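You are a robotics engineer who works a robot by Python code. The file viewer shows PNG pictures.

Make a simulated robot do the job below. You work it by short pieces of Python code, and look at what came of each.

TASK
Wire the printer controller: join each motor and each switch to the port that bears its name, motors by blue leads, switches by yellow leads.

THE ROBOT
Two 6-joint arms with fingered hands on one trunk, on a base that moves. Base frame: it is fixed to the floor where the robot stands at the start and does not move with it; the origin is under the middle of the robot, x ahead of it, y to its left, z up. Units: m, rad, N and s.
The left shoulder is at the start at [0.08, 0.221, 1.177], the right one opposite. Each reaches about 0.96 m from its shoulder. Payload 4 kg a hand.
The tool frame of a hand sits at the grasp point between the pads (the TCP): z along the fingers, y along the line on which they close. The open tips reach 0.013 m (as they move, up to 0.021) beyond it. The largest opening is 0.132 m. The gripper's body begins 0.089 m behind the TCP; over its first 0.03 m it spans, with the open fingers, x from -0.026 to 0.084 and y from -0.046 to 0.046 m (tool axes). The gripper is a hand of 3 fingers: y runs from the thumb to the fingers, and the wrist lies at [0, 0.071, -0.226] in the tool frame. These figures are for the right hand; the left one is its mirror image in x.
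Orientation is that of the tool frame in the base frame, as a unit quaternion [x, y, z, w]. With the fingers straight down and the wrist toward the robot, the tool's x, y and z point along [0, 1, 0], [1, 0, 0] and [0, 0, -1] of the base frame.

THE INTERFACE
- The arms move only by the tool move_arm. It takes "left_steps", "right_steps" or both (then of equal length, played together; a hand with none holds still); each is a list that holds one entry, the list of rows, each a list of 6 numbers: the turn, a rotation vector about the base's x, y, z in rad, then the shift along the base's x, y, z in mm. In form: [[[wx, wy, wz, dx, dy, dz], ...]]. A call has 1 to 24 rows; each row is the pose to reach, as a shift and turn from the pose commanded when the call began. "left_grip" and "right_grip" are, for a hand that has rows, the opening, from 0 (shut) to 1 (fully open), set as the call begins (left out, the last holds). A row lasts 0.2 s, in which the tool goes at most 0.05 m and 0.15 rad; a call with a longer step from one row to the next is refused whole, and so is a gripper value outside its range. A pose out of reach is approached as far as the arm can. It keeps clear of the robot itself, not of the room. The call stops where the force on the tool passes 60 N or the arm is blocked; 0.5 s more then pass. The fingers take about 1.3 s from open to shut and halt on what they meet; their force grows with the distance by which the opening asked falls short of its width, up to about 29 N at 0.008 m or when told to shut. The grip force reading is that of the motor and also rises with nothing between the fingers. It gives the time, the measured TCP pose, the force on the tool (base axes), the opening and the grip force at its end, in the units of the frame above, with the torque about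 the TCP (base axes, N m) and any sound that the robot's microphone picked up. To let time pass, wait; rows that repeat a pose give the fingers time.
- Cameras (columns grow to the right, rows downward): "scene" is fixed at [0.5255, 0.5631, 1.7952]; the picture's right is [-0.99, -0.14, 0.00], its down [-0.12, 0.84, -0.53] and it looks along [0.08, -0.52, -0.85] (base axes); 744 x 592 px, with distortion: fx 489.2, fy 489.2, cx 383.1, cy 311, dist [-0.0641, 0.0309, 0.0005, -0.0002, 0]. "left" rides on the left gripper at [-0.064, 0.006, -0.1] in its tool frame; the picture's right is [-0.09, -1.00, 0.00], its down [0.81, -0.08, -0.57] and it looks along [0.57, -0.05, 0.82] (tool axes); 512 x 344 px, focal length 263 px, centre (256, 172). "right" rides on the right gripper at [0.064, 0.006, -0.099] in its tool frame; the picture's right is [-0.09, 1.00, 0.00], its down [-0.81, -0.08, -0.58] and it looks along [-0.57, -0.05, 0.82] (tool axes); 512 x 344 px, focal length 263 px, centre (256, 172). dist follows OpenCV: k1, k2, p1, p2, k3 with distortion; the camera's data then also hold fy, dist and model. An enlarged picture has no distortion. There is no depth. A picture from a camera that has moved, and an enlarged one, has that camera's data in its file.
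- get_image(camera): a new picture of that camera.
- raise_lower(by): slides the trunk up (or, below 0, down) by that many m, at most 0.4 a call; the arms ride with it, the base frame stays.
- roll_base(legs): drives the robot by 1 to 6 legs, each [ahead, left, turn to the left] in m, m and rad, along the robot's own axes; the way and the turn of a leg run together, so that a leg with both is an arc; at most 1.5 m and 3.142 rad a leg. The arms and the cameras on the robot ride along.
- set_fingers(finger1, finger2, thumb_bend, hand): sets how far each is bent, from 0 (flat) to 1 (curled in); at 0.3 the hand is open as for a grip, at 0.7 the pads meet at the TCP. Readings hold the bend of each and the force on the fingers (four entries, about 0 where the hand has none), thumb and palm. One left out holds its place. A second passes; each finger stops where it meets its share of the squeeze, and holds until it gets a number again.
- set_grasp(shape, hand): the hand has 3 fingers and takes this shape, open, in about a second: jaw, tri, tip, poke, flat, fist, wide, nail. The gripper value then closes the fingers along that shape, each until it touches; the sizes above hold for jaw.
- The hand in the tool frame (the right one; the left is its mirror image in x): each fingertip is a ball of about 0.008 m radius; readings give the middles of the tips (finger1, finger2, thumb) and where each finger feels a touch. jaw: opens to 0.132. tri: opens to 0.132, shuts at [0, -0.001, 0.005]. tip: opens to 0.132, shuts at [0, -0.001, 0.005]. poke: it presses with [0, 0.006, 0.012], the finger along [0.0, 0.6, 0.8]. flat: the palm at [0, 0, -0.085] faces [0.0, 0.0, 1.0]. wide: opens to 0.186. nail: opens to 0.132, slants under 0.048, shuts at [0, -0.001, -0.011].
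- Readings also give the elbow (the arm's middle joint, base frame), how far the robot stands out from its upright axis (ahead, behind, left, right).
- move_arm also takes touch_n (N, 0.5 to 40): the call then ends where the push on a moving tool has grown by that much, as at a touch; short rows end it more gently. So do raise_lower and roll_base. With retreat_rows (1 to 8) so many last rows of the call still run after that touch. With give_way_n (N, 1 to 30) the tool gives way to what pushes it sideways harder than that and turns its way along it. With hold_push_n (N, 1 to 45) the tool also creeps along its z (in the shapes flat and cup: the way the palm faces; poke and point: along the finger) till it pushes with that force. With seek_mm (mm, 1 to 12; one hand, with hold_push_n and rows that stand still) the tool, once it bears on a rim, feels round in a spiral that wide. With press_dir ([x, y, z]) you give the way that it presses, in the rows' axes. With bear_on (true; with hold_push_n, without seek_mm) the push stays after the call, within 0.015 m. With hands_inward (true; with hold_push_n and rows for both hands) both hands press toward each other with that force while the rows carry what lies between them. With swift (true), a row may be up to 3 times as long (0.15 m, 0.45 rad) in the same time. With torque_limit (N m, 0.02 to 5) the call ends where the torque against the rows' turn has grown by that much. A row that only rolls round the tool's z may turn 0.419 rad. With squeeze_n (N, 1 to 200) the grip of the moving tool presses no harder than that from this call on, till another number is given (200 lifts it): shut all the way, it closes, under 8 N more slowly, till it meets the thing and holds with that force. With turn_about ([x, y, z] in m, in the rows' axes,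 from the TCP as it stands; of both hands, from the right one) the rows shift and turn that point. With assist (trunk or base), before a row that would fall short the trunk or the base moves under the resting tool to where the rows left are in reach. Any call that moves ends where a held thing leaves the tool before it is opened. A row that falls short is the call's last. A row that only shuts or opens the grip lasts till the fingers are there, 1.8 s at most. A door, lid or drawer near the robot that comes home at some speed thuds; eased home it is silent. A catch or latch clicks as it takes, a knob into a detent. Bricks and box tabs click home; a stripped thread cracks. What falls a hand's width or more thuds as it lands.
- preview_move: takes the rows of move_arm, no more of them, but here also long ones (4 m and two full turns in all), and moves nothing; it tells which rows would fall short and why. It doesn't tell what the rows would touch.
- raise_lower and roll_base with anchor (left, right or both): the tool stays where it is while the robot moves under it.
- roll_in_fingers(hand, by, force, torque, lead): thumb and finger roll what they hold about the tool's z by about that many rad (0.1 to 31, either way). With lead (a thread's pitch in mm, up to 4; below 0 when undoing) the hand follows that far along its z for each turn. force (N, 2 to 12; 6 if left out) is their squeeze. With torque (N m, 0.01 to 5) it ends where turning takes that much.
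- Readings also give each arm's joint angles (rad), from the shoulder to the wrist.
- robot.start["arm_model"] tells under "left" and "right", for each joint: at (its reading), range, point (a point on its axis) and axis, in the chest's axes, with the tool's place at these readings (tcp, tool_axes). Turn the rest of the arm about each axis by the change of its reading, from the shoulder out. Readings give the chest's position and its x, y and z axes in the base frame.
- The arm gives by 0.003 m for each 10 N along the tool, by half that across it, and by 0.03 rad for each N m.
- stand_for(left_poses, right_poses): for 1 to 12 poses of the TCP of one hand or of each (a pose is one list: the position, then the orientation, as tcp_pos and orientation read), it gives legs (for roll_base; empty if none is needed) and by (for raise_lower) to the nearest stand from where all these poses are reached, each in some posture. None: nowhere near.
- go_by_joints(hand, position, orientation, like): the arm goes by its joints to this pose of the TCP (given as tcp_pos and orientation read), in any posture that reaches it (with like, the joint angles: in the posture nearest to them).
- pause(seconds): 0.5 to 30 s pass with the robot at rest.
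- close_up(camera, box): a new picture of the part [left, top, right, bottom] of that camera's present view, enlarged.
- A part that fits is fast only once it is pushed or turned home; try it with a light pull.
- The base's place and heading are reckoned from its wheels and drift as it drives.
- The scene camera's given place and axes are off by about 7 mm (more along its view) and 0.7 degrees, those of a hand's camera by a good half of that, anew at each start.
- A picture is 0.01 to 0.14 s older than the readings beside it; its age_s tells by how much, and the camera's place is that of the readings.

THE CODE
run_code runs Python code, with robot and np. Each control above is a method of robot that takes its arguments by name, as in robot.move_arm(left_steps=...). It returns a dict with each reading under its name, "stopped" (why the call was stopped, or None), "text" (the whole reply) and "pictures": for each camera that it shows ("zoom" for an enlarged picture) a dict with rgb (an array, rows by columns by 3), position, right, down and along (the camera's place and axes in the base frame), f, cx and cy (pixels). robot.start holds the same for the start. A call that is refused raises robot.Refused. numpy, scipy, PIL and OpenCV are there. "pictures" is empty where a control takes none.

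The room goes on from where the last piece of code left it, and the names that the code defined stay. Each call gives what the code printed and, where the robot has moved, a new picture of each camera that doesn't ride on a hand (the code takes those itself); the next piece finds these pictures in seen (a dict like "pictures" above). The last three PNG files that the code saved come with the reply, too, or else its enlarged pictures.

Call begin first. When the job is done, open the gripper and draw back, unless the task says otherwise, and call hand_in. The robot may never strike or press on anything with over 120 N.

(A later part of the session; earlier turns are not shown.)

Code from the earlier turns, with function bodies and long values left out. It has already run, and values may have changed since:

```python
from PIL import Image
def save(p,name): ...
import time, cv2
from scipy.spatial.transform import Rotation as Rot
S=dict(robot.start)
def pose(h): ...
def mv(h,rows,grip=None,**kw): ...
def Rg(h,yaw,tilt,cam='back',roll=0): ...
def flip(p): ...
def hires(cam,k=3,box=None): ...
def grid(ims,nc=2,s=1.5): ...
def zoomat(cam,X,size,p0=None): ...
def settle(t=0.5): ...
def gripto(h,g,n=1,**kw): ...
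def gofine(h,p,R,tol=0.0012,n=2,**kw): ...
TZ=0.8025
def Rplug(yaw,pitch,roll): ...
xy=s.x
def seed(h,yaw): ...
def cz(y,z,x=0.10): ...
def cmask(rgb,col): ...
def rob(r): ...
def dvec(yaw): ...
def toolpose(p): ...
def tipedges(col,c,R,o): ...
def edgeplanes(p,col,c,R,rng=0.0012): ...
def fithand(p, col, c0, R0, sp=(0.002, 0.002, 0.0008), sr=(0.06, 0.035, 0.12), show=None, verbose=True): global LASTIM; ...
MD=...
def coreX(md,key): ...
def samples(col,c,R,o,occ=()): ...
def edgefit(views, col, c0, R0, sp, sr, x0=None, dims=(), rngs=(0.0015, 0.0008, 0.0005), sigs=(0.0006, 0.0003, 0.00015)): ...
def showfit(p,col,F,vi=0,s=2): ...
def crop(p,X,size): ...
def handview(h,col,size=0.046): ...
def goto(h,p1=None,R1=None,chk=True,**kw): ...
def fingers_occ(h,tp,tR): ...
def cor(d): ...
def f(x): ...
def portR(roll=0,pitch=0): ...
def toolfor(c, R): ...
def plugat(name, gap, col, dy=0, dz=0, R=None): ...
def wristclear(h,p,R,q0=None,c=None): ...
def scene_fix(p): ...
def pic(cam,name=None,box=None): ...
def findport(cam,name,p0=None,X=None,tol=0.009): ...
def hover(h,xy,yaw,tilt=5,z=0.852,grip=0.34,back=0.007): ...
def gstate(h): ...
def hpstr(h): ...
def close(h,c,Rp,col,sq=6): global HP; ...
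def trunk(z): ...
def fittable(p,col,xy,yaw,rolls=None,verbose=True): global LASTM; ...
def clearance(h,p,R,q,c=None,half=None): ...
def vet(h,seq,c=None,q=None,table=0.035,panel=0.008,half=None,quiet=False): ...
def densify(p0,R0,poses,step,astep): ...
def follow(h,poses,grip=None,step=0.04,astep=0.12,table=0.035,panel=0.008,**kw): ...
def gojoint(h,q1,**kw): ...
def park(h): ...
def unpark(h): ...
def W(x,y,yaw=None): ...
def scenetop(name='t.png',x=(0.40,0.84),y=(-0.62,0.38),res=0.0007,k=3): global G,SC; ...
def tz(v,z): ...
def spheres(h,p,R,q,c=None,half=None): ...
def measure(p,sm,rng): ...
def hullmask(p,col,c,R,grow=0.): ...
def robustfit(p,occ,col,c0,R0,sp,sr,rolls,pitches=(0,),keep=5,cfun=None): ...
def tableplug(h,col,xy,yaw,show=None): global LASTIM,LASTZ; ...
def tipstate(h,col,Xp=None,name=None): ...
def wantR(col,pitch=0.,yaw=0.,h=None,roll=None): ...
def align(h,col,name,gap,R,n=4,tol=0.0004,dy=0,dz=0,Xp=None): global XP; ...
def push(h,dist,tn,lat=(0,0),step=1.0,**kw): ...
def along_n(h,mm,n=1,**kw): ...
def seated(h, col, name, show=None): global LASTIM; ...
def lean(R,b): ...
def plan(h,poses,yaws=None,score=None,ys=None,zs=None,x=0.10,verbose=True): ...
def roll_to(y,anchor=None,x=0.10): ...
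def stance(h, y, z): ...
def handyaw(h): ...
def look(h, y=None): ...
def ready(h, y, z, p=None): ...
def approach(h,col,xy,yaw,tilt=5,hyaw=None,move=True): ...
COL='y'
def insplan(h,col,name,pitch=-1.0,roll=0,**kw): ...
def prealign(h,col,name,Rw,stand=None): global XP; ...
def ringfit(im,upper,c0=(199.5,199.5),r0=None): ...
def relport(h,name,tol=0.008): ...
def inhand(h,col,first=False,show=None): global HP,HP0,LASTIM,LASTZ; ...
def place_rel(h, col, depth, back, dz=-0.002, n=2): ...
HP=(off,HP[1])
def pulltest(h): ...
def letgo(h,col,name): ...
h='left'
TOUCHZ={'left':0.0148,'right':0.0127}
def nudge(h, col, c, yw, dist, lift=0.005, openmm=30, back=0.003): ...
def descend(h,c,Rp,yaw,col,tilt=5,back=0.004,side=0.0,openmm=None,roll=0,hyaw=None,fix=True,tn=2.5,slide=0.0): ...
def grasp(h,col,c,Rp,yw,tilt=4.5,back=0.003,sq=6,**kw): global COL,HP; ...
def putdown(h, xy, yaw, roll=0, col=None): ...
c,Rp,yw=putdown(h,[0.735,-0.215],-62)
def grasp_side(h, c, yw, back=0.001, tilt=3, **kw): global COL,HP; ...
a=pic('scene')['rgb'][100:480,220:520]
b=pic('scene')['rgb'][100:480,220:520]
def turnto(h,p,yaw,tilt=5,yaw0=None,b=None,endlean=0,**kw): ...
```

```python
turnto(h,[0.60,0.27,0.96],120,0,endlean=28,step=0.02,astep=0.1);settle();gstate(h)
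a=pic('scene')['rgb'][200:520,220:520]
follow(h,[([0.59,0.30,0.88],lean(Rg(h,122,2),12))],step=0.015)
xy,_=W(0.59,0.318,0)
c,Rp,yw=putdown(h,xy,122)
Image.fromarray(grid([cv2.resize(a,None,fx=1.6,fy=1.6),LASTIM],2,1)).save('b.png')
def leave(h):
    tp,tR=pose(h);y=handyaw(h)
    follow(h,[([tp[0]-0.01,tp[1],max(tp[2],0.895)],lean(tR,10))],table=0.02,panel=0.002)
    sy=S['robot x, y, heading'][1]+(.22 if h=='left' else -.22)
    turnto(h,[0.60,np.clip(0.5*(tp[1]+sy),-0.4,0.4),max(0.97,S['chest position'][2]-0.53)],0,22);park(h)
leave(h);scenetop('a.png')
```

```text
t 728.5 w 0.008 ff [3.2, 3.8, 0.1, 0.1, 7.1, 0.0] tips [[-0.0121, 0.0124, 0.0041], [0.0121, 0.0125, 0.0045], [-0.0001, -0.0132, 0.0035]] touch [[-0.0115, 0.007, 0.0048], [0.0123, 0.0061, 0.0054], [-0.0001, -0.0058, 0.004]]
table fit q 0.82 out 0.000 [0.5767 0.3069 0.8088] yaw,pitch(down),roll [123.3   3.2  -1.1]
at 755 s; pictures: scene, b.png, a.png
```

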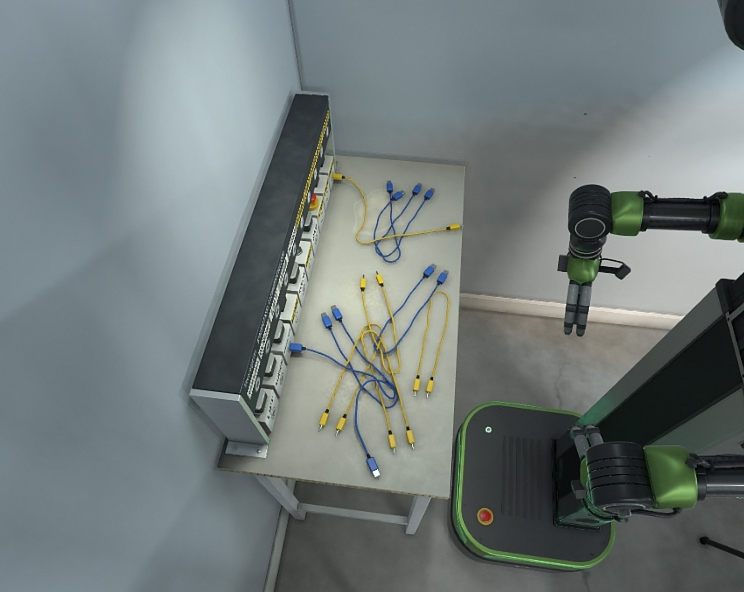

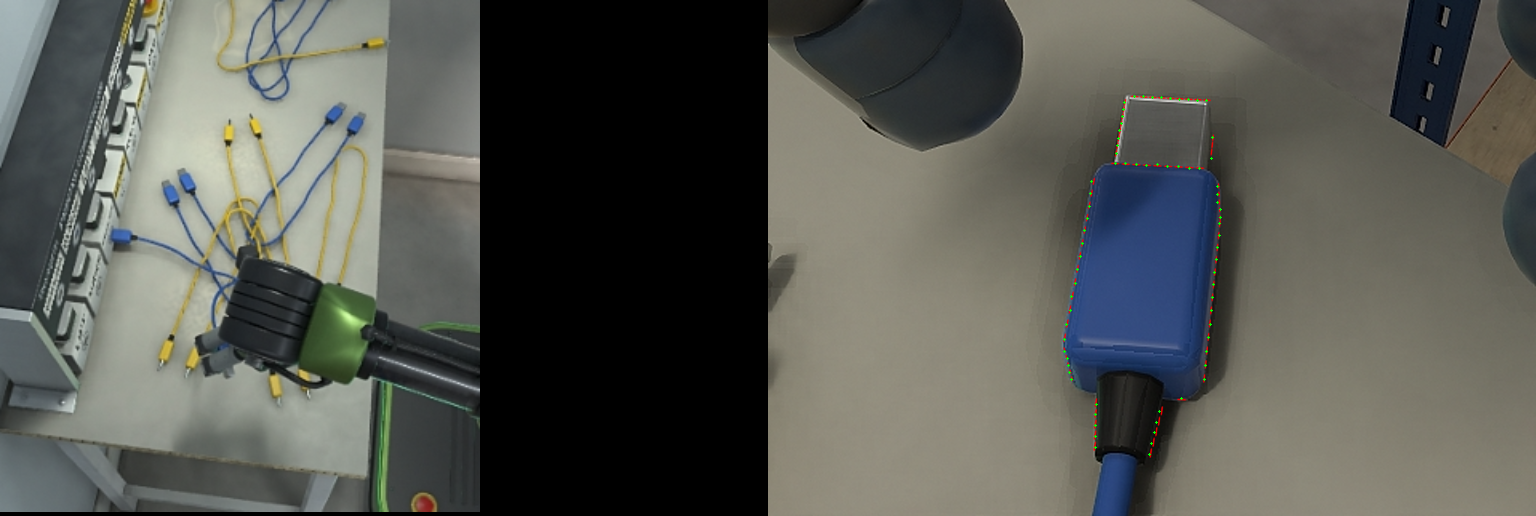

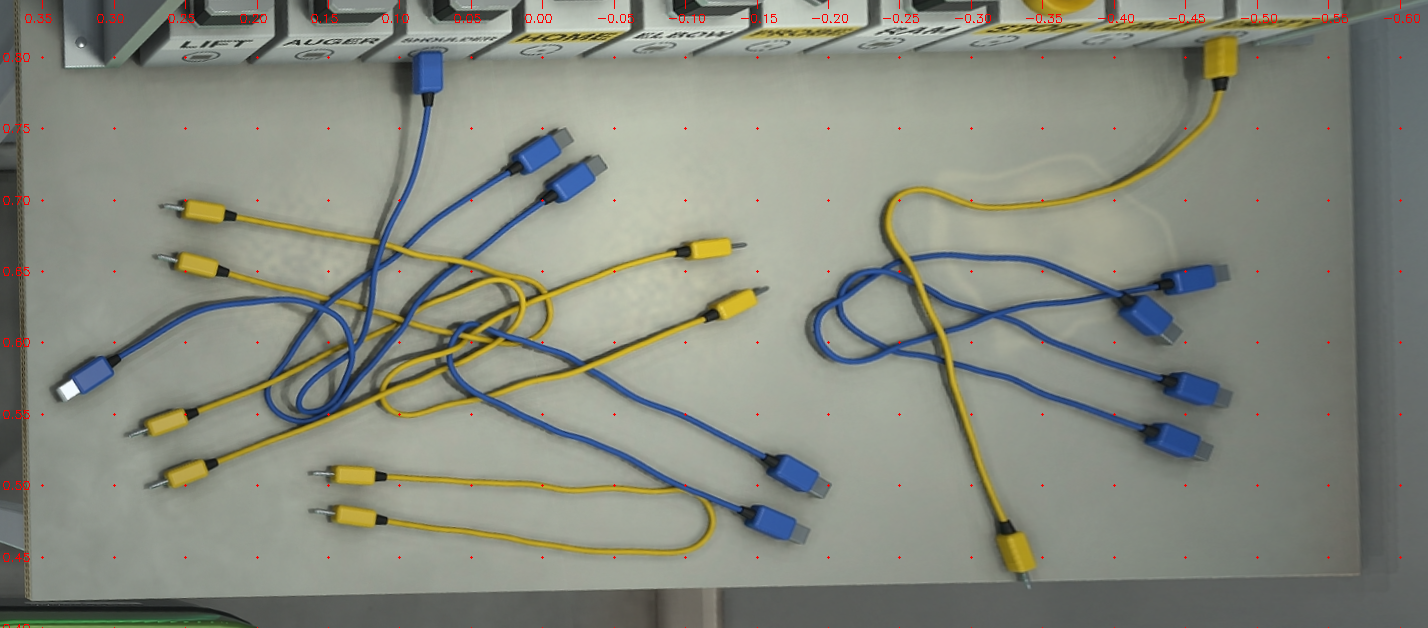

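```python
def thumbdrag(h,c,d,hyaw=0,top=0.0125):
    s=1 if h=='right' else -1
    gripto(h,0.6);R=Rg(h,hyaw,6,roll=s*8);th=R@np.array(S[h+'_fingertips'][2]);c=np.array(c,float)
    follow(h,[(tz(c,0.06)-th,R)],table=0.02,panel=0.003);gofine(h,tz(c,top+0.017)-th,R,step=0.01)
    r=mv(h,[[0,0,0,0,0,-1.*k] for k in range(1,17)],touch_n=3);mv(h,[[0,0,0,0,0,-0.8]]);settle()
    print('thumb z-TZ %.1f'%(((pose(h)[0]+th)[2]-TZ)*1000),S[h+'_finger forces'],S[h+'_mean force'])
    d=np.array(d,float)*1000;n=int(np.linalg.norm(d)/2.5)+1
    r=mv(h,[[0,0,0,d[0]*k/n,d[1]*k/n,0] for k in range(1,n+1)],touch_n=7);print(S[h+'_finger forces'],r['stopped'])
    mv(h,[[0,0,0,0,0,5*k] for k in range(1,8)])
h='left'
c,Rp,yw=approach(h,'b',(0.733,0.003),-52)
thumbdrag(h,c-0.003*dvec(yw),[0.002,0.04,0])
follow(h,[(np.r_[c[:2]+[0,0.038],0.857],Rg(h,-35,5))],table=0.02,panel=0.003,grip=0.36);settle()
c,Rp,yw=tableplug(h,'b',c+[0.002,0.038,0],-40)
Image.fromarray(grid([flip(hires(h,2,[64,43,448,301]))['rgb'],LASTIM],2,1)).save('a.png')
```

```text
stance y 0.15 z 1.34 margin 0.44 [-0.68  0.75  0.    1.02 -0.66 -1.52 -1.82]
loc 3 ports; d [-0.0006 -0.0054 -0.0014  0.0015 -0.0001  0.0003  0.0006] med res mm 0.003
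table fit q 0.76 out 0.000 [ 0.7284 -0.005   0.8091] yaw,pitch(down),roll [-57.8   2.3  -3. ]
Traceback (most recent call last):
  File "code96", line 13, in <module>
    thumbdrag(h,c-0.003*dvec(yw),[0.002,0.04,0])
    ~~~~~~~~~^^^^^^^^^^^^^^^^^^^^^^^^^^^^^^^^^^^
  File "code96", line 5, in thumbdrag
    follow(h,[(tz(c,0.06)-th,R)],table=0.02,panel=0.003);gofine(h,tz(c,top+0.017)-th,R,step=0.01)
    ~~~~~~^^^^^^^^^^^^^^^^^^^^^^^^^^^^^^^^^^^^^^^^^^^^^^
  File "code61", line 39, in follow
    vet(h,seq,table=table,panel=panel,half=None if grip is None else max(grip*.066,S[h+'_width']/2)+.008)
    ~~~^^^^^^^^^^^^^^^^^^^^^^^^^^^^^^^^^^^^^^^^^^^^^^^^^^^^^^^^^^^^^^^^^^^^^^^^^^^^^^^^^^^^^^^^^^^^^^^^^^
  File "code61", line 23, in vet
    if e>0.003 or np.abs(q1-q).max()>0.7: raise RuntimeError('unreachable %s %s e=%.4f q=%s'%(h,p.round(3),e,q1.round(2)))
                                          ^^^^^^^^^^^^^^^^^^^^^^^^^^^^^^^^^^^^^^^^^^^^^^^^^^^^^^^^^^^^^^^^^^^^^^^^^^^^^^^^
RuntimeError: unreachable left [ 0.726 -0.045  0.872] e=0.0047 q=[-0.71  1.09  0.    0.3  -0.52 -1.65 -0.9 ]
at 773 s; pictures: scene, 1402_zoom.png, 1403_zoom.png, 1410_zoom.png
```

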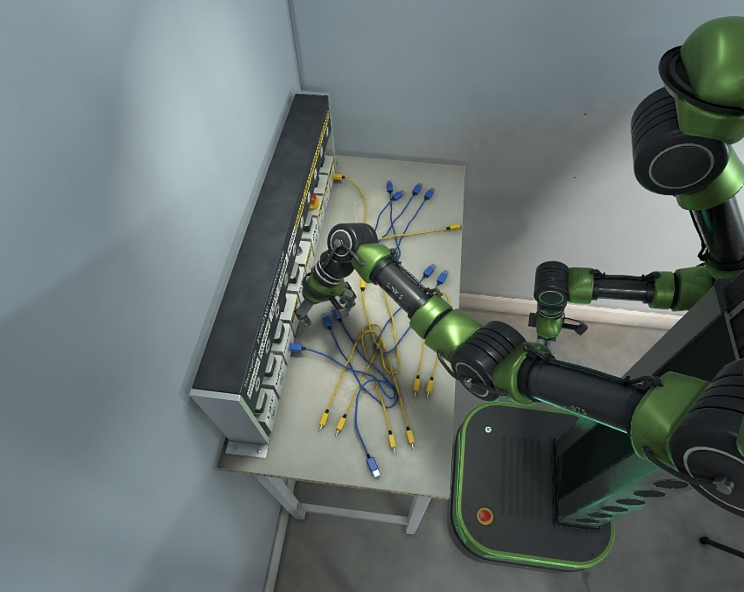

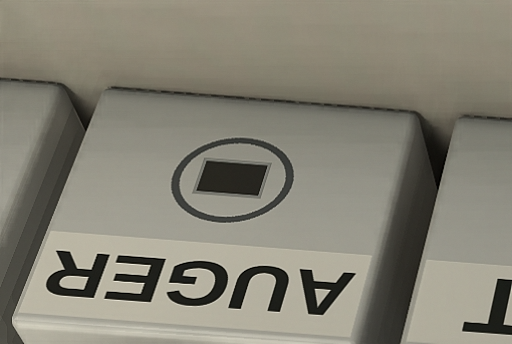

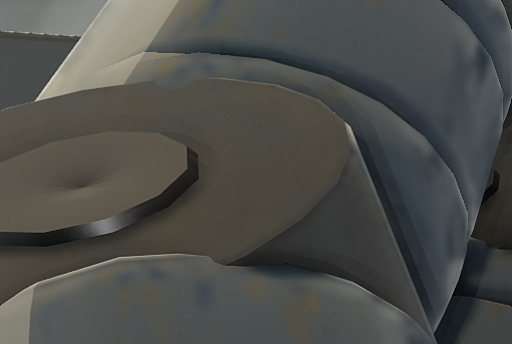

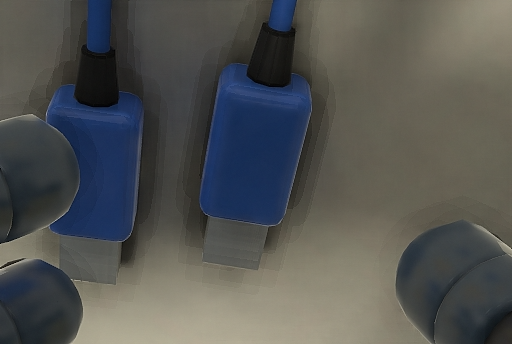

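```python
import time, inspect
print(MD, TOUCHZ)
scenetop('t.png')
print({k:S[k] for k in S if k not in('text','pictures')})
```

```text
{'b': {'L': 0.0275, 'W': 0.0163, 'H': 0.0127, 'r': 0.0024, 't': 0.027, 'w': 0.012, 'h': 0.008, 'ch': 0.002, 'b0': 0.0043, 'b1': 0.0031, 'bl': 0.023}, 'y': {'L': 0.027, 'W': 0.012, 'H': 0.012, 'r': 0.0017, 't': 0.0276, 'w': 0.0034, 'h': 0.0035, 'ch': 0.002, 'b0': 0.0041, 'b1': 0.0029, 'bl': 0.023}} {'left': 0.0148, 'right': 0.0127}
{'stopped': None, 'time_s': 773.4, 'left_tcp_pos': [0.7273, -0.0042, 0.8513], 'left_orientation': [0.898, -0.439, 0.037, 0.02], 'left_wrist_force': [0.8, 0.2, 0.2], 'left_torque': [-0.02, -0.04, -0.01], 'left_width': 0.0803, 'left_grip_force': 0.1, 'left_shape': 'jaw', 'left_bend': [0.46, 0.46, 0.45], 'left_finger forces': [0.1, 0.0, 0.0, 0.0, 0.0, 0.1], 'left_fingertips': [[-0.0117, 0.0469, 0.0053], [0.012, 0.0471, 0.0044], [0.0001, -0.0491, 0.0054]], 'left_joint angles': [-0.688, 0.733, 0.0, 0.92, -0.667, -1.433, -1.737], 'left_elbow': [0.3948, 0.1874, 1.087], 'right_tcp_pos': [0.2086, 0.0124, 0.7382], 'right_orientation': [0.125, 0.927, 0.341, -0.089], 'right_wrist_force': [-0.6, -1.4, -0.3], 'right_torque': [0.02, -0.02, -0.01], 'right_width': 0.0521, 'right_grip_force': 0.0, 'right_shape': 'jaw', 'right_bend': [0.54, 0.54, 0.54], 'right_finger forces': [0.0, 0.0, 0.0, 0.1, 0.1, 0.1], 'right_fingertips': [[0.0115, 0.0343, 0.0054], [-0.0117, 0.0339, 0.0054], [-0.0001, -0.0348, 0.0039]], 'right_joint angles': [0.087, -0.85, 0.0, 2.197, 0.005, -1.599, -1.487], 'right_elbow': [-0.0804, -0.0519, 1.0628], 'trunk travel left (down, up)': [-0.592, 0.248], 'robot x, y, heading': [0.0975, 0.1454, -0.004], 'stands out': [0.693, 0.29, 0.32, 0.3], 'chest position': [0.1001, 0.1431, 1.3402], 'chest axes': [[1.0, -0.0047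, -0.0012], [0.0047, 1.0, 0.001], [0.0012, -0.001, 1.0]], 'arm_model': {'left': {'at': [0.31032, 0.63251, 0.0, 0.99519, -0.22044, -1.79629, -0.28292], 'range': [[-1.8675, 1.8675], [-1.15192, 2.16421], [0.0, 0.0], [0.03491, 2.56563], [-2.86234, 2.86234], [-2.00713, 2.00713], [-3.00197, 3.00197]], 'point': [[0.0758, 0.2201, 0.1041], [0.0762, 0.2201, 0.0005], [0.1398, 0.2405, -0.09], [0.3173, 0.2974, -0.2786], [0.4235, 0.3314, -0.3099], [0.6446, 0.4023, -0.296], [0.629, 0.4129, -0.3634]], 'axis': [[-0.0033, -0.0006, 1.0], [0.3054, -0.9522, 0.0004], [0.0, 0.0, 0.0], [0.3054, -0.9522, 0.0004], [-0.9505, -0.3049, -0.0601], [0.3106, -0.9253, -0.2178], [0.223, -0.1518, 0.9629]], 'slides': [False, False, False, False, False, False, False], 'tcp': [0.6844, 0.4423, -0.5255], 'tool_axes': [[-0.0402, 0.9855, 0.1647], [0.8895, -0.0398, 0.4553], [0.4552, 0.1648, -0.875]]}, 'right': {'at': [-0.06807, 1.32628, 0.0, 2.26003, -0.048, 2.00172, 0.03211], 'range': [[-1.8675, 1.8675], [-1.15192, 2.16421], [0.0, 0.0], [0.03491, 2.56563], [-2.86234, 2.86234], [-2.00713, 2.00713], [-3.00197, 3.00197]], 'point': [[0.0758, -0.2216, 0.1039], [0.0762, -0.2215, 0.0003], [0.1851, -0.2141, -0.0266], [0.4485, -0.1961, -0.0525], [0.4353, -0.197, 0.0626], [0.3348, -0.204, 0.2722], [0.2901, -0.2039, 0.2183]], 'axis': [[0.0033, 0.0006, -1.0], [0.0681, -0.9977, -0.0004], [0.0, 0.0, 0.0], [0.0681, -0.9977, -0.0004], [-0.4321, -0.0298, 0.9013], [0.0249, -0.9995, -0.0212], [-0.6386, 0.0004, -0.7695]], 'slides': [False, False, False, False, False, False, False], 'tcp': [0.2653, -0.2038, 0.0462], 'tool_axes': [[-0.0001, 1.0, 0.0006], [1.0, 0.0001, 0.0054], [0.0054, 0.0006, -1.0]]}}, "left joints allow a turn about the tool's z of": [1.047, -0.698], "right joints allow a turn about the tool's z of": [0.524, -0.349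], 'left_mean force': [0.46, -0.21, 0.17], 'right_mean force': [-0.18, 0.02, -0.07], 'left hand out of reach, approached as far as the arm can': "row 1 (row 1: the arm would meet the robot's body; short by 0.026 m and 0.122 rad)", 'right_touch': [[0.0097, 0.0057, 0.0035], [-0.0115, 0.0087, 0.0054], [-0.0006, -0.0043, 0.004]], 'stopped in row 16 (right hand)': "the force on the tool changed by as much as was asked; the commanded pose now lies on the row's line, as far along as the tool got", 'right hand out of reach, approached as far as the arm can': 'row 1 (row 1: joint 6 at its end (1 is at the shoulder); short by 0.013 m and 0.087 rad)', 'stopped in row 14 (right hand)': "the force on the tool changed by as much as was asked; the commanded pose now lies on the row's line, as far along as the tool got", 'heard': 'snap', 'stopped in row 8 (right hand)': 'the held thing left the tool; the commanded pose is now the measured one', 'left_touch': [[-0.0105, 0.0056, 0.0048], [0.0121, 0.0057, 0.0049], [0.0001, -0.0073, 0.0045]], 'stopped in row 15 (left hand)': "the force on the tool changed by as much as was asked; the commanded pose now lies on the row's line, as far along as the tool got", 'stopped in row 20 (left hand)': "the force on the tool changed by as much as was asked; the commanded pose now lies on the row's line, as far along as the tool got", 'stopped in row 3 (right hand)': "the force on the tool changed by as much as was asked; the commanded pose now lies on the row's line, as far along as the tool got", 'stopped in row 5 (right hand)': "the force on the tool changed by as much as was asked; the commanded pose now lies on the row's line, as far along as the tool got", 'stopped in row 12 (right hand)': "the force on the tool changed by as much as was asked; the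 commanded pose now lies on the row's line, as far along as the tool got", 'stopped in row 20 (right hand)': "the force on the tool changed by as much as was asked; the commanded pose now lies on the row's line, as far along as the tool got", 'stopped in row 15 (right hand)': "the force on the tool changed by as much as was asked; the commanded pose now lies on the row's line, as far along as the tool got", 'stopped in row 11 (right hand)': "the force on the tool changed by as much as was asked; the commanded pose now lies on the row's line, as far along as the tool got", 'stopped in row 13 (right hand)': "the force on the tool changed by as much as was asked; the commanded pose now lies on the row's line, as far along as the tool got", 'stopped in row 21 (right hand)': "the force on the tool changed by as much as was asked; the commanded pose now lies on the row's line, as far along as the tool got", 'stopped in row 12 (left hand)': "the force on the tool changed by as much as was asked; the commanded pose now lies on the row's line, as far along as the tool got", 'stopped in row 5 (left hand)': "the force on the tool changed by as much as was asked; the commanded pose now lies on the row's line, as far along as the tool got", 'stopped in row 4 (left hand)': "the force on the tool changed by as much as was asked; the commanded pose now lies on the row's line, as far along as the tool got", 'stopped in row 14 (left hand)': "the force on the tool changed by as much as was asked; the commanded pose now lies on the row's line, as far along as the tool got"}
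at 773 s; pictures: t.png
```

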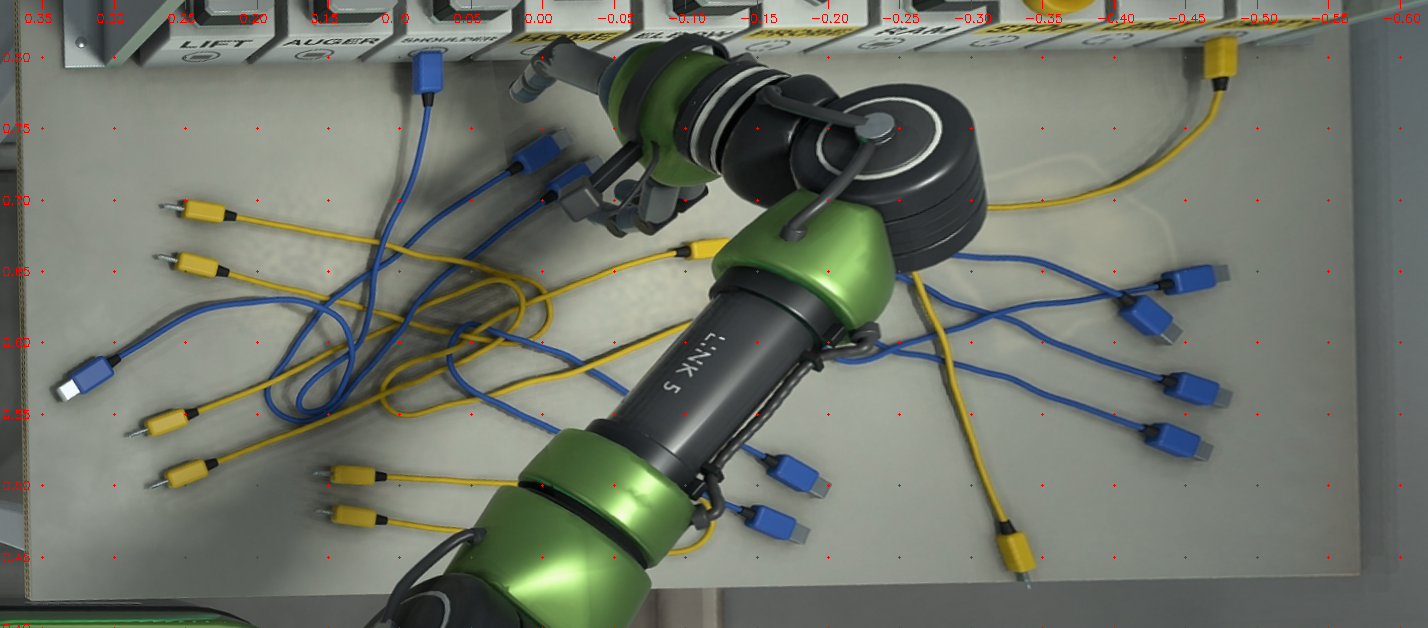

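```python
h='left'
cw=c.copy()
stance('left',-0.05,1.38)
print(pose(h)[0],S['robot x, y, heading'])
look(h)
xy,yy=W(0.733,0.003,-57)
gripto(h,0.36)
follow(h,[(np.r_[xy,0.855]-0.003*dvec(yy),Rg(h,yy,5))],table=0.02,panel=0.003);settle()
c,Rp,yw=tableplug(h,'b',xy,yy,show='a.png')
save(flip(pic(h)),'b.png')
```

```text
[0.725  0.0008 0.8531] [0.0974, -0.0476, -0.0]
loc 4 ports; d [-0.0019  0.0027  0.0012  0.0016 -0.0002 -0.0002 -0.0002] med res mm 0.01
table fit q 0.73 out 0.000 [ 0.7278 -0.0026  0.8089] yaw,pitch(down),roll [-57.8   2.4  -3.7]
at 783 s; pictures: scene, a.png, b.png
```

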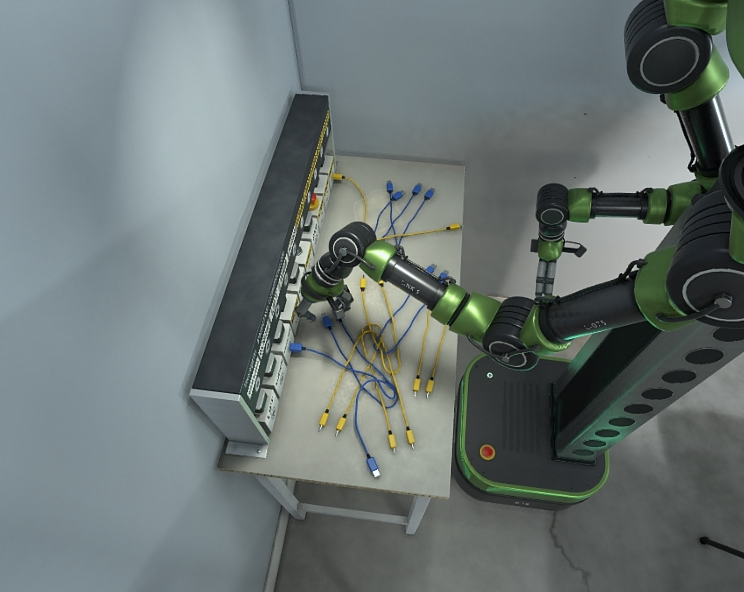

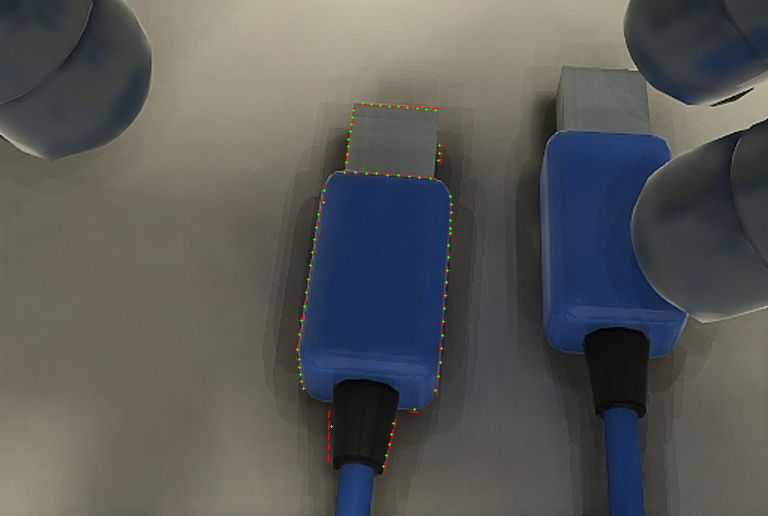

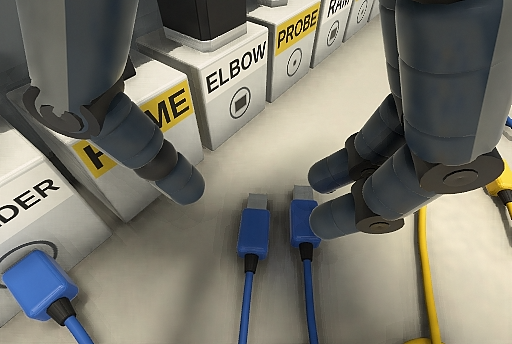

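```python
thumbdrag(h,c-0.002*dvec(yw),[0.000,0.032,0])
settle();save(flip(pic(h)),'b.png')
```

```text
thumb z-TZ 21.0 [0.0, 0.0, 0.0, 0.1, 1.7, 0.0] [-0.44, 0.02, 1.8]
[0.0, 0.0, 0.0, 0.1, 0.1, 0.0] None
at 799 s; pictures: scene, b.png
```

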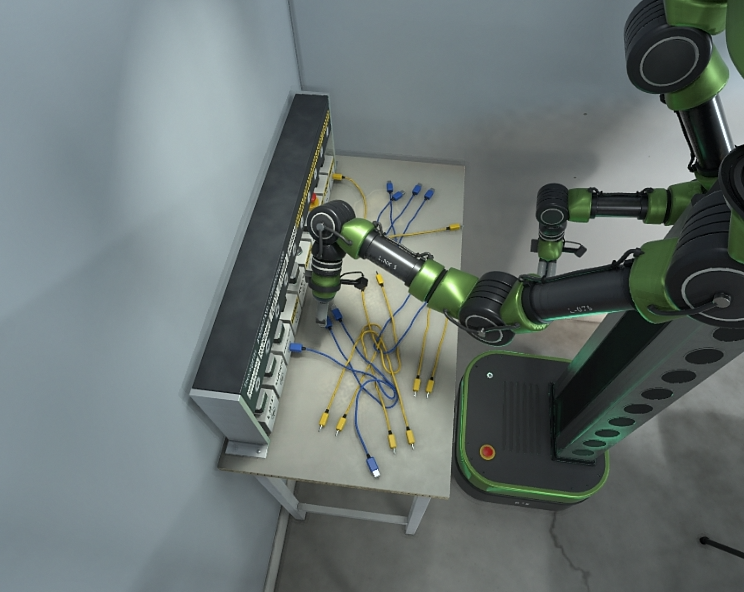

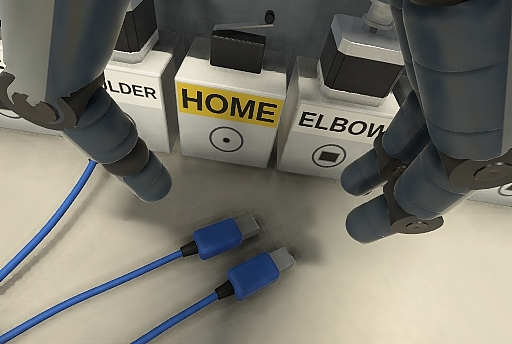

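```python
def thumbpush(h,p,d,hyaw=0,zc=0.010,g=1.0,roll=8,tilt=6,tn=5):
    s=1 if h=='right' else -1
    gripto(h,g);settle();R=Rg(h,hyaw,tilt,roll=s*roll);th=R@np.array(S[h+'_fingertips'][2]);p=np.r_[p[:2],0.]
    follow(h,[(tz(p,0.055)-th,R)],table=0.015,panel=0.003);gofine(h,tz(p,0.027)-th,R,step=0.01,tol=0.0008)
    n=int((0.027-zc)*1000)
    r=mv(h,[[0,0,0,0,0,-1.*k] for k in range(1,n+1)],touch_n=2.5)
    if r['stopped']: mv(h,[[0,0,0,0,0,1.0]])
    settle();print('thumb z-TZ %.1f'%(((pose(h)[0]+th)[2]-TZ)*1000),S[h+'_finger forces'],S[h+'_mean force'])
    d=np.array(d,float)*1000;n=min(24,int(np.linalg.norm(d)/2.5)+1)
    r=mv(h,[[0,0,0,d[0]*k/n,d[1]*k/n,0] for k in range(1,n+1)],touch_n=tn);print(S[h+'_finger forces'],r['stopped'])
    b=-d/np.linalg.norm(d)*2
    mv(h,[[0,0,0,b[0],b[1],0]]+[[0,0,0,b[0],b[1],5*k] for k in range(1,8)]);settle()
p0=pic(h)
c1,_,y1=tableplug(h,'b',c,yw)
c2,_,y2=tableplug(h,'b',c+0.029*dvec(yw-90)+0.003*dvec(yw),-52)
print(np.linalg.norm(c1-c2))
```

```text
table fit q 0.86 out 0.000 [ 0.7294 -0.0023  0.8085] yaw,pitch(down),roll [-57.   -0.2  -0.9]
table fit q 0.75 out 0.000 [ 0.7098 -0.0265  0.8088] yaw,pitch(down),roll [-55.4   0.3  -3.7]
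0.031117488505153074
at 799 s; pictures: 1451_zoom.png, 1453_zoom.png, 1454_zoom.png
```

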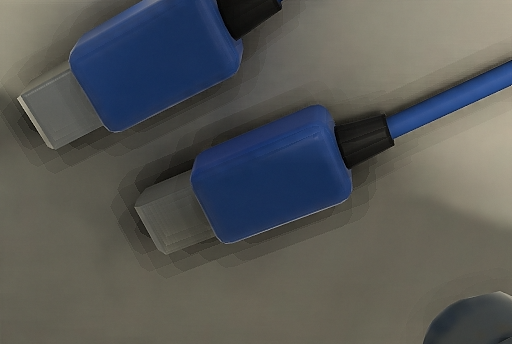

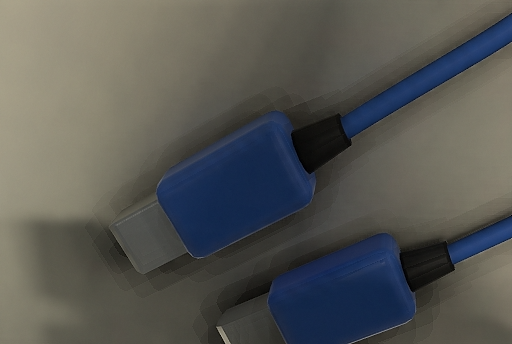

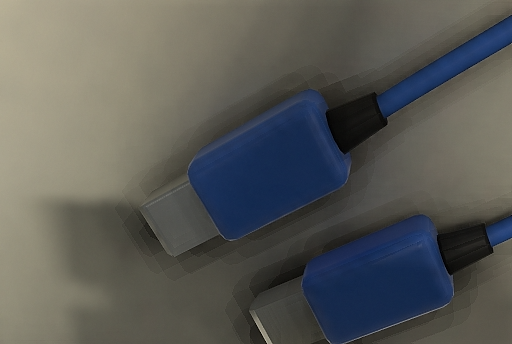

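```python
thumbpush(h,(c1+c2)/2,0.022*dvec(-56-90),zc=0.011)
save(flip(pic(h)),'b.png')
```

```text
thumb z-TZ 16.2 [0.2, 0.0, 0.0, 0.0, 0.2, 0.0] [-0.09, -0.17, 0.45]
[0.0, 0.1, 0.0, 0.1, 0.2, 0.1] None
at 814 s; pictures: scene, b.png
```

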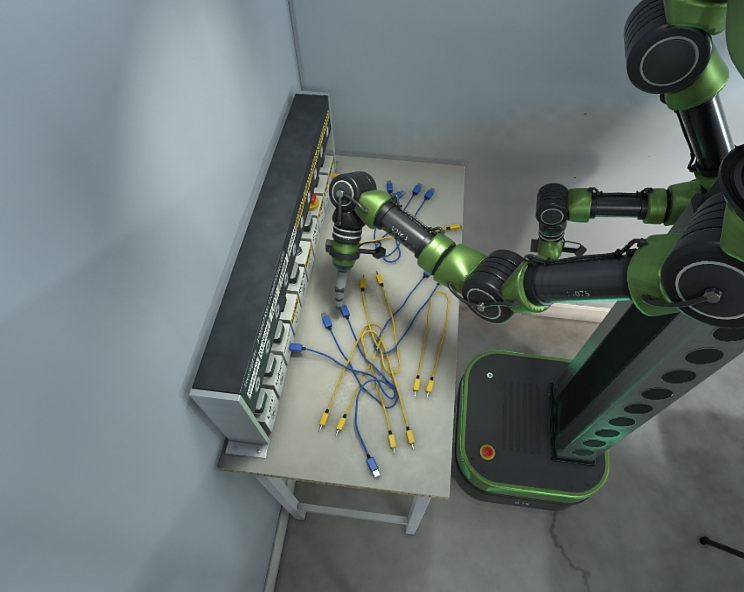

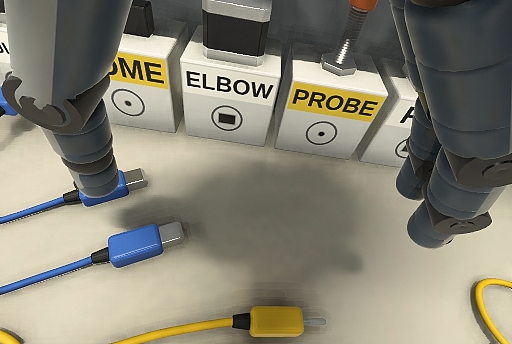

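```python
gripto(h,0.36)
turnto(h,np.r_[c1[:2],0.865],y1,5,table=0.02,panel=0.003)
follow(h,[(np.r_[c1[:2],0.855]-0.003*dvec(y1),Rg(h,y1,5))],table=0.02,panel=0.003);settle()
c,Rp,yw=tableplug(h,'b',c1,y1,show='b.png')
grasp(h,'b',c,Rp,yw)
```

```text
table fit q 0.72 out 0.006 [ 0.7276 -0.0013  0.8088] yaw,pitch(down),roll [-57.7   2.   -2.4]
down: err [1.  0.4] z-TZ 13.2 F [-0.24, 0.14, 0.31] [0.0, 0.0, 0.0, 0.1, 0.1, 0.0] touched
t 838.8 w 0.0127 ff [3.3, 3.1, 0.0, 0.1, 6.4, 0.0] tips [[-0.0119, 0.0152, 0.0052], [0.0123, 0.0147, 0.0057], [0.0002, -0.0139, 0.0035]] touch [[-0.0116, 0.0098, 0.0044], [0.0108, 0.0095, 0.005], [-0.0004, -0.0092, 0.0039]]
q 0.68 out 0.000 in hand: fwd,left,up [-0.3 -1.8 -6.2] yaw 0.6 pitch(down) 4.2 roll -1.5
at 839 s; pictures: scene, b.png, a.png
```

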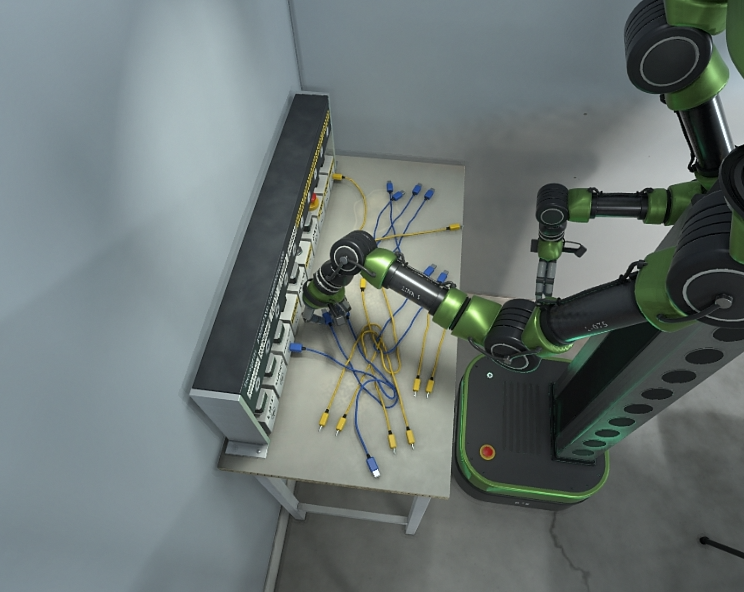

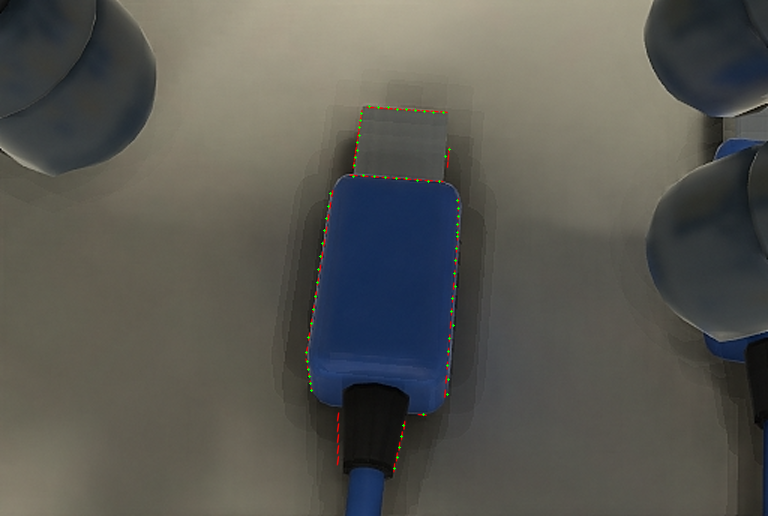

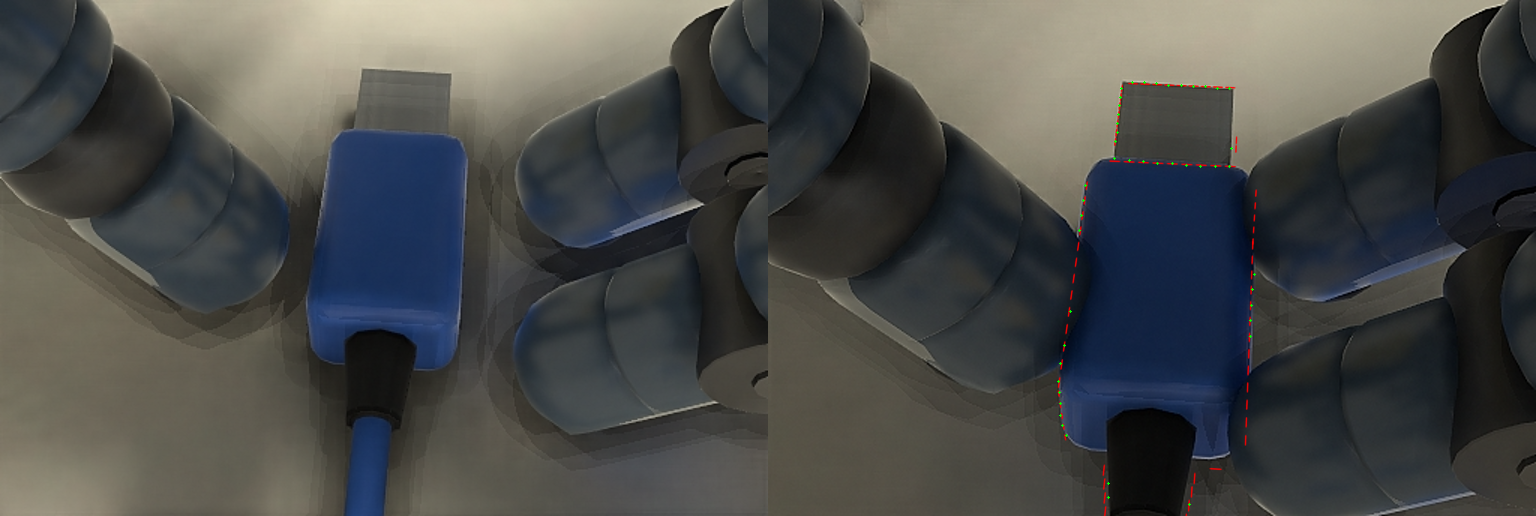

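```python
name='lAUGER';col='b'
tp,tR=pose(h)
turnto(h,[0.715,0.04,0.868],-35,6,table=0.015,panel=0.002,step=0.015,astep=0.08)
turnto(h,[0.715,0.15,0.872],0,6,table=0.02,panel=0.003,step=0.015,astep=0.08)
settle();gstate(h);inhand(h,col)
Rw,y,z=insplan(h,col,name,pitch=2)
scenetop('t.png')
```

```text
t 844.0 w 0.0127 ff [3.3, 3.1, 0.1, 0.0, 6.4, 0.1] tips [[-0.0119, 0.0152, 0.0052], [0.0123, 0.0147, 0.0057], [0.0002, -0.0139, 0.0035]] touch [[-0.0111, 0.0101, 0.0045], [0.0108, 0.0089, 0.0055], [-0.0006, -0.0077, 0.0043]]
q 0.62 out 0.001 in hand: fwd,left,up [-0.2 -1.8 -6.2] yaw 1.1 pitch(down) 3.8 roll -1.7
stance y -0.21 z 1.42 margin 0.50 [ 0.13  0.6   0.    0.84 -0.74 -1.32 -1.52]
{'e': np.float64(0.0), 'm': np.float64(0.54), 'wrist': np.float64(0.0064), 'wz': np.float64(1.054), 'palm': np.float64(0.004), 'q': array([ 0.13,  0.6 ,  0.  ,  0.84, -0.74, -1.32, -1.52])}
at 844 s; pictures: scene, t.png
```

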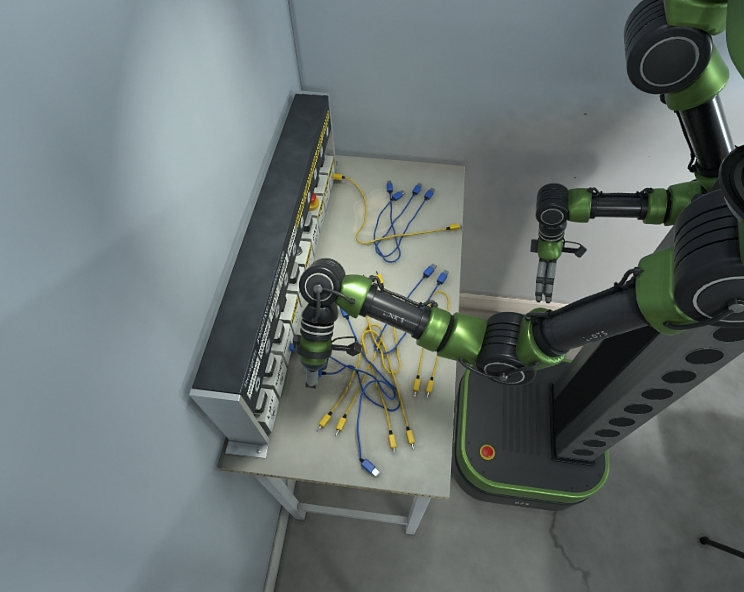

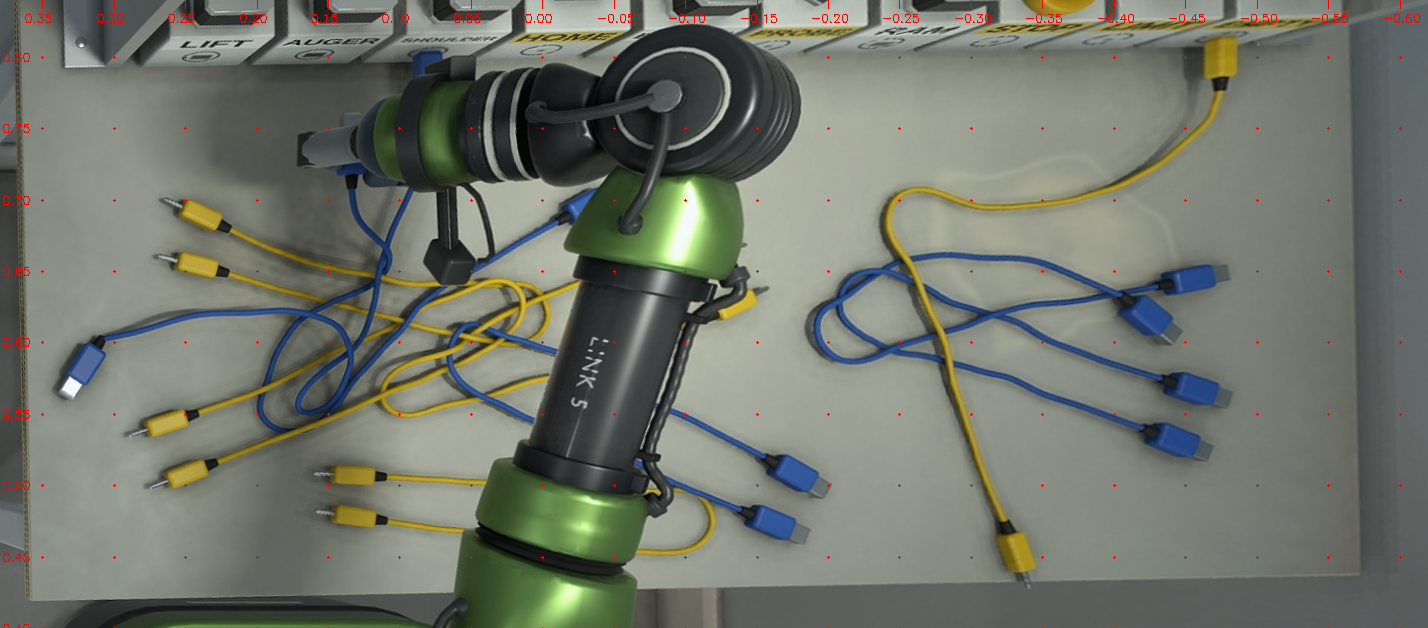

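```python
for pit in (1,2,3,4):
    Rw=wantR(col,pitch=pit,h=h)
    ps=toolfor(*plugat(name,-0.008,col,R=Rw))
    for y,z in((-0.05,1.38),(-0.05,1.30),(-0.12,1.38),(-0.21,1.42)):
        w=wristclear(h,*ps,seed(h,0),cz(y,z));print(pit,y,z,{k:float(w[k]) for k in('m','wrist','palm','wz')})
```

```text
1 -0.05 1.38 {'m': 0.4, 'wrist': -0.0024, 'palm': 0.0017, 'wz': 1.055}
1 -0.05 1.3 {'m': 0.23, 'wrist': 0.0012, 'palm': 0.0017, 'wz': 1.055}
1 -0.12 1.38 {'m': 0.47, 'wrist': 0.0015, 'palm': 0.0017, 'wz': 1.055}
1 -0.21 1.42 {'m': 0.51, 'wrist': 0.0021, 'palm': 0.0017, 'wz': 1.055}
2 -0.05 1.38 {'m': 0.41, 'wrist': 0.0017, 'palm': 0.004, 'wz': 1.054}
2 -0.05 1.3 {'m': 0.24, 'wrist': 0.005, 'palm': 0.004, 'wz': 1.054}
2 -0.12 1.38 {'m': 0.48, 'wrist': 0.0057, 'palm': 0.004, 'wz': 1.054}
2 -0.21 1.42 {'m': 0.54, 'wrist': 0.0064, 'palm': 0.004, 'wz': 1.054}
3 -0.05 1.38 {'m': 0.41, 'wrist': 0.0059, 'palm': 0.0063, 'wz': 1.053}
3 -0.05 1.3 {'m': 0.24, 'wrist': 0.0089, 'palm': 0.0063, 'wz': 1.053}
3 -0.12 1.38 {'m': 0.48, 'wrist': 0.0098, 'palm': 0.0063, 'wz': 1.053}
3 -0.21 1.42 {'m': 0.57, 'wrist': 0.0104, 'palm': 0.0063, 'wz': 1.053}
4 -0.05 1.38 {'m': 0.42, 'wrist': 0.0099, 'palm': 0.0085, 'wz': 1.052}
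4 -0.05 1.3 {'m': 0.25, 'wrist': 0.0127, 'palm': 0.0085, 'wz': 1.052}
4 -0.12 1.38 {'m': 0.49, 'wrist': 0.0139, 'palm': 0.0085, 'wz': 1.052}
4 -0.21 1.42 {'m': 0.59, 'wrist': 0.0141, 'palm': 0.0085, 'wz': 1.052}
at 844 s; pictures: none, as the robot has not moved
```

```python
Rw=wantR(col,pitch=2.5,h=h)
e,Rw=prealign(h,col,name,Rw,stand=(-0.12,1.37))
a=flip(zoomat(h,XP,0.07));Image.fromarray(grid([cv2.resize(a['rgb'],None,fx=1.5,fy=1.5),LASTIM],2,1)).save('a.png');save(flip(pic(h)),'b.png')
```

```text
loc 2 ports; d [0.0006 0.0012 0.0014 0.0003 0.     0.     0.    ] med res mm 0.0
q 0.66 out 0.013 in hand: fwd,left,up [ 0.6 -1.9 -6.6] yaw 1.4 pitch(down) 5.0 roll -2.6
q 0.67 out 0.013 in hand: fwd,left,up [ 0.6 -1.5 -6.9] yaw 1.5 pitch(down) 5.0 roll 0.8
  seen [ 0.7  1.5 -0. ] tip rel [-15.3  -1.5  -0.1] ypr [ 0.2 -2.7  3.3]
  seen [0.3 1.8 0.9] tip rel [-10.7  -0.2  -0.1] ypr [ 0.4 -2.4  0. ]
q 0.71 out 0.018 in hand: fwd,left,up [ 0.7 -1.5 -7.1] yaw 1.3 pitch(down) 5.1 roll 0.9
  seen [0.3 1.8 0.9] tip rel [-10.5  -0.2  -0.4] ypr [ 0.3 -2.4  0.1]
at 853 s; pictures: scene, a.png, b.png
```

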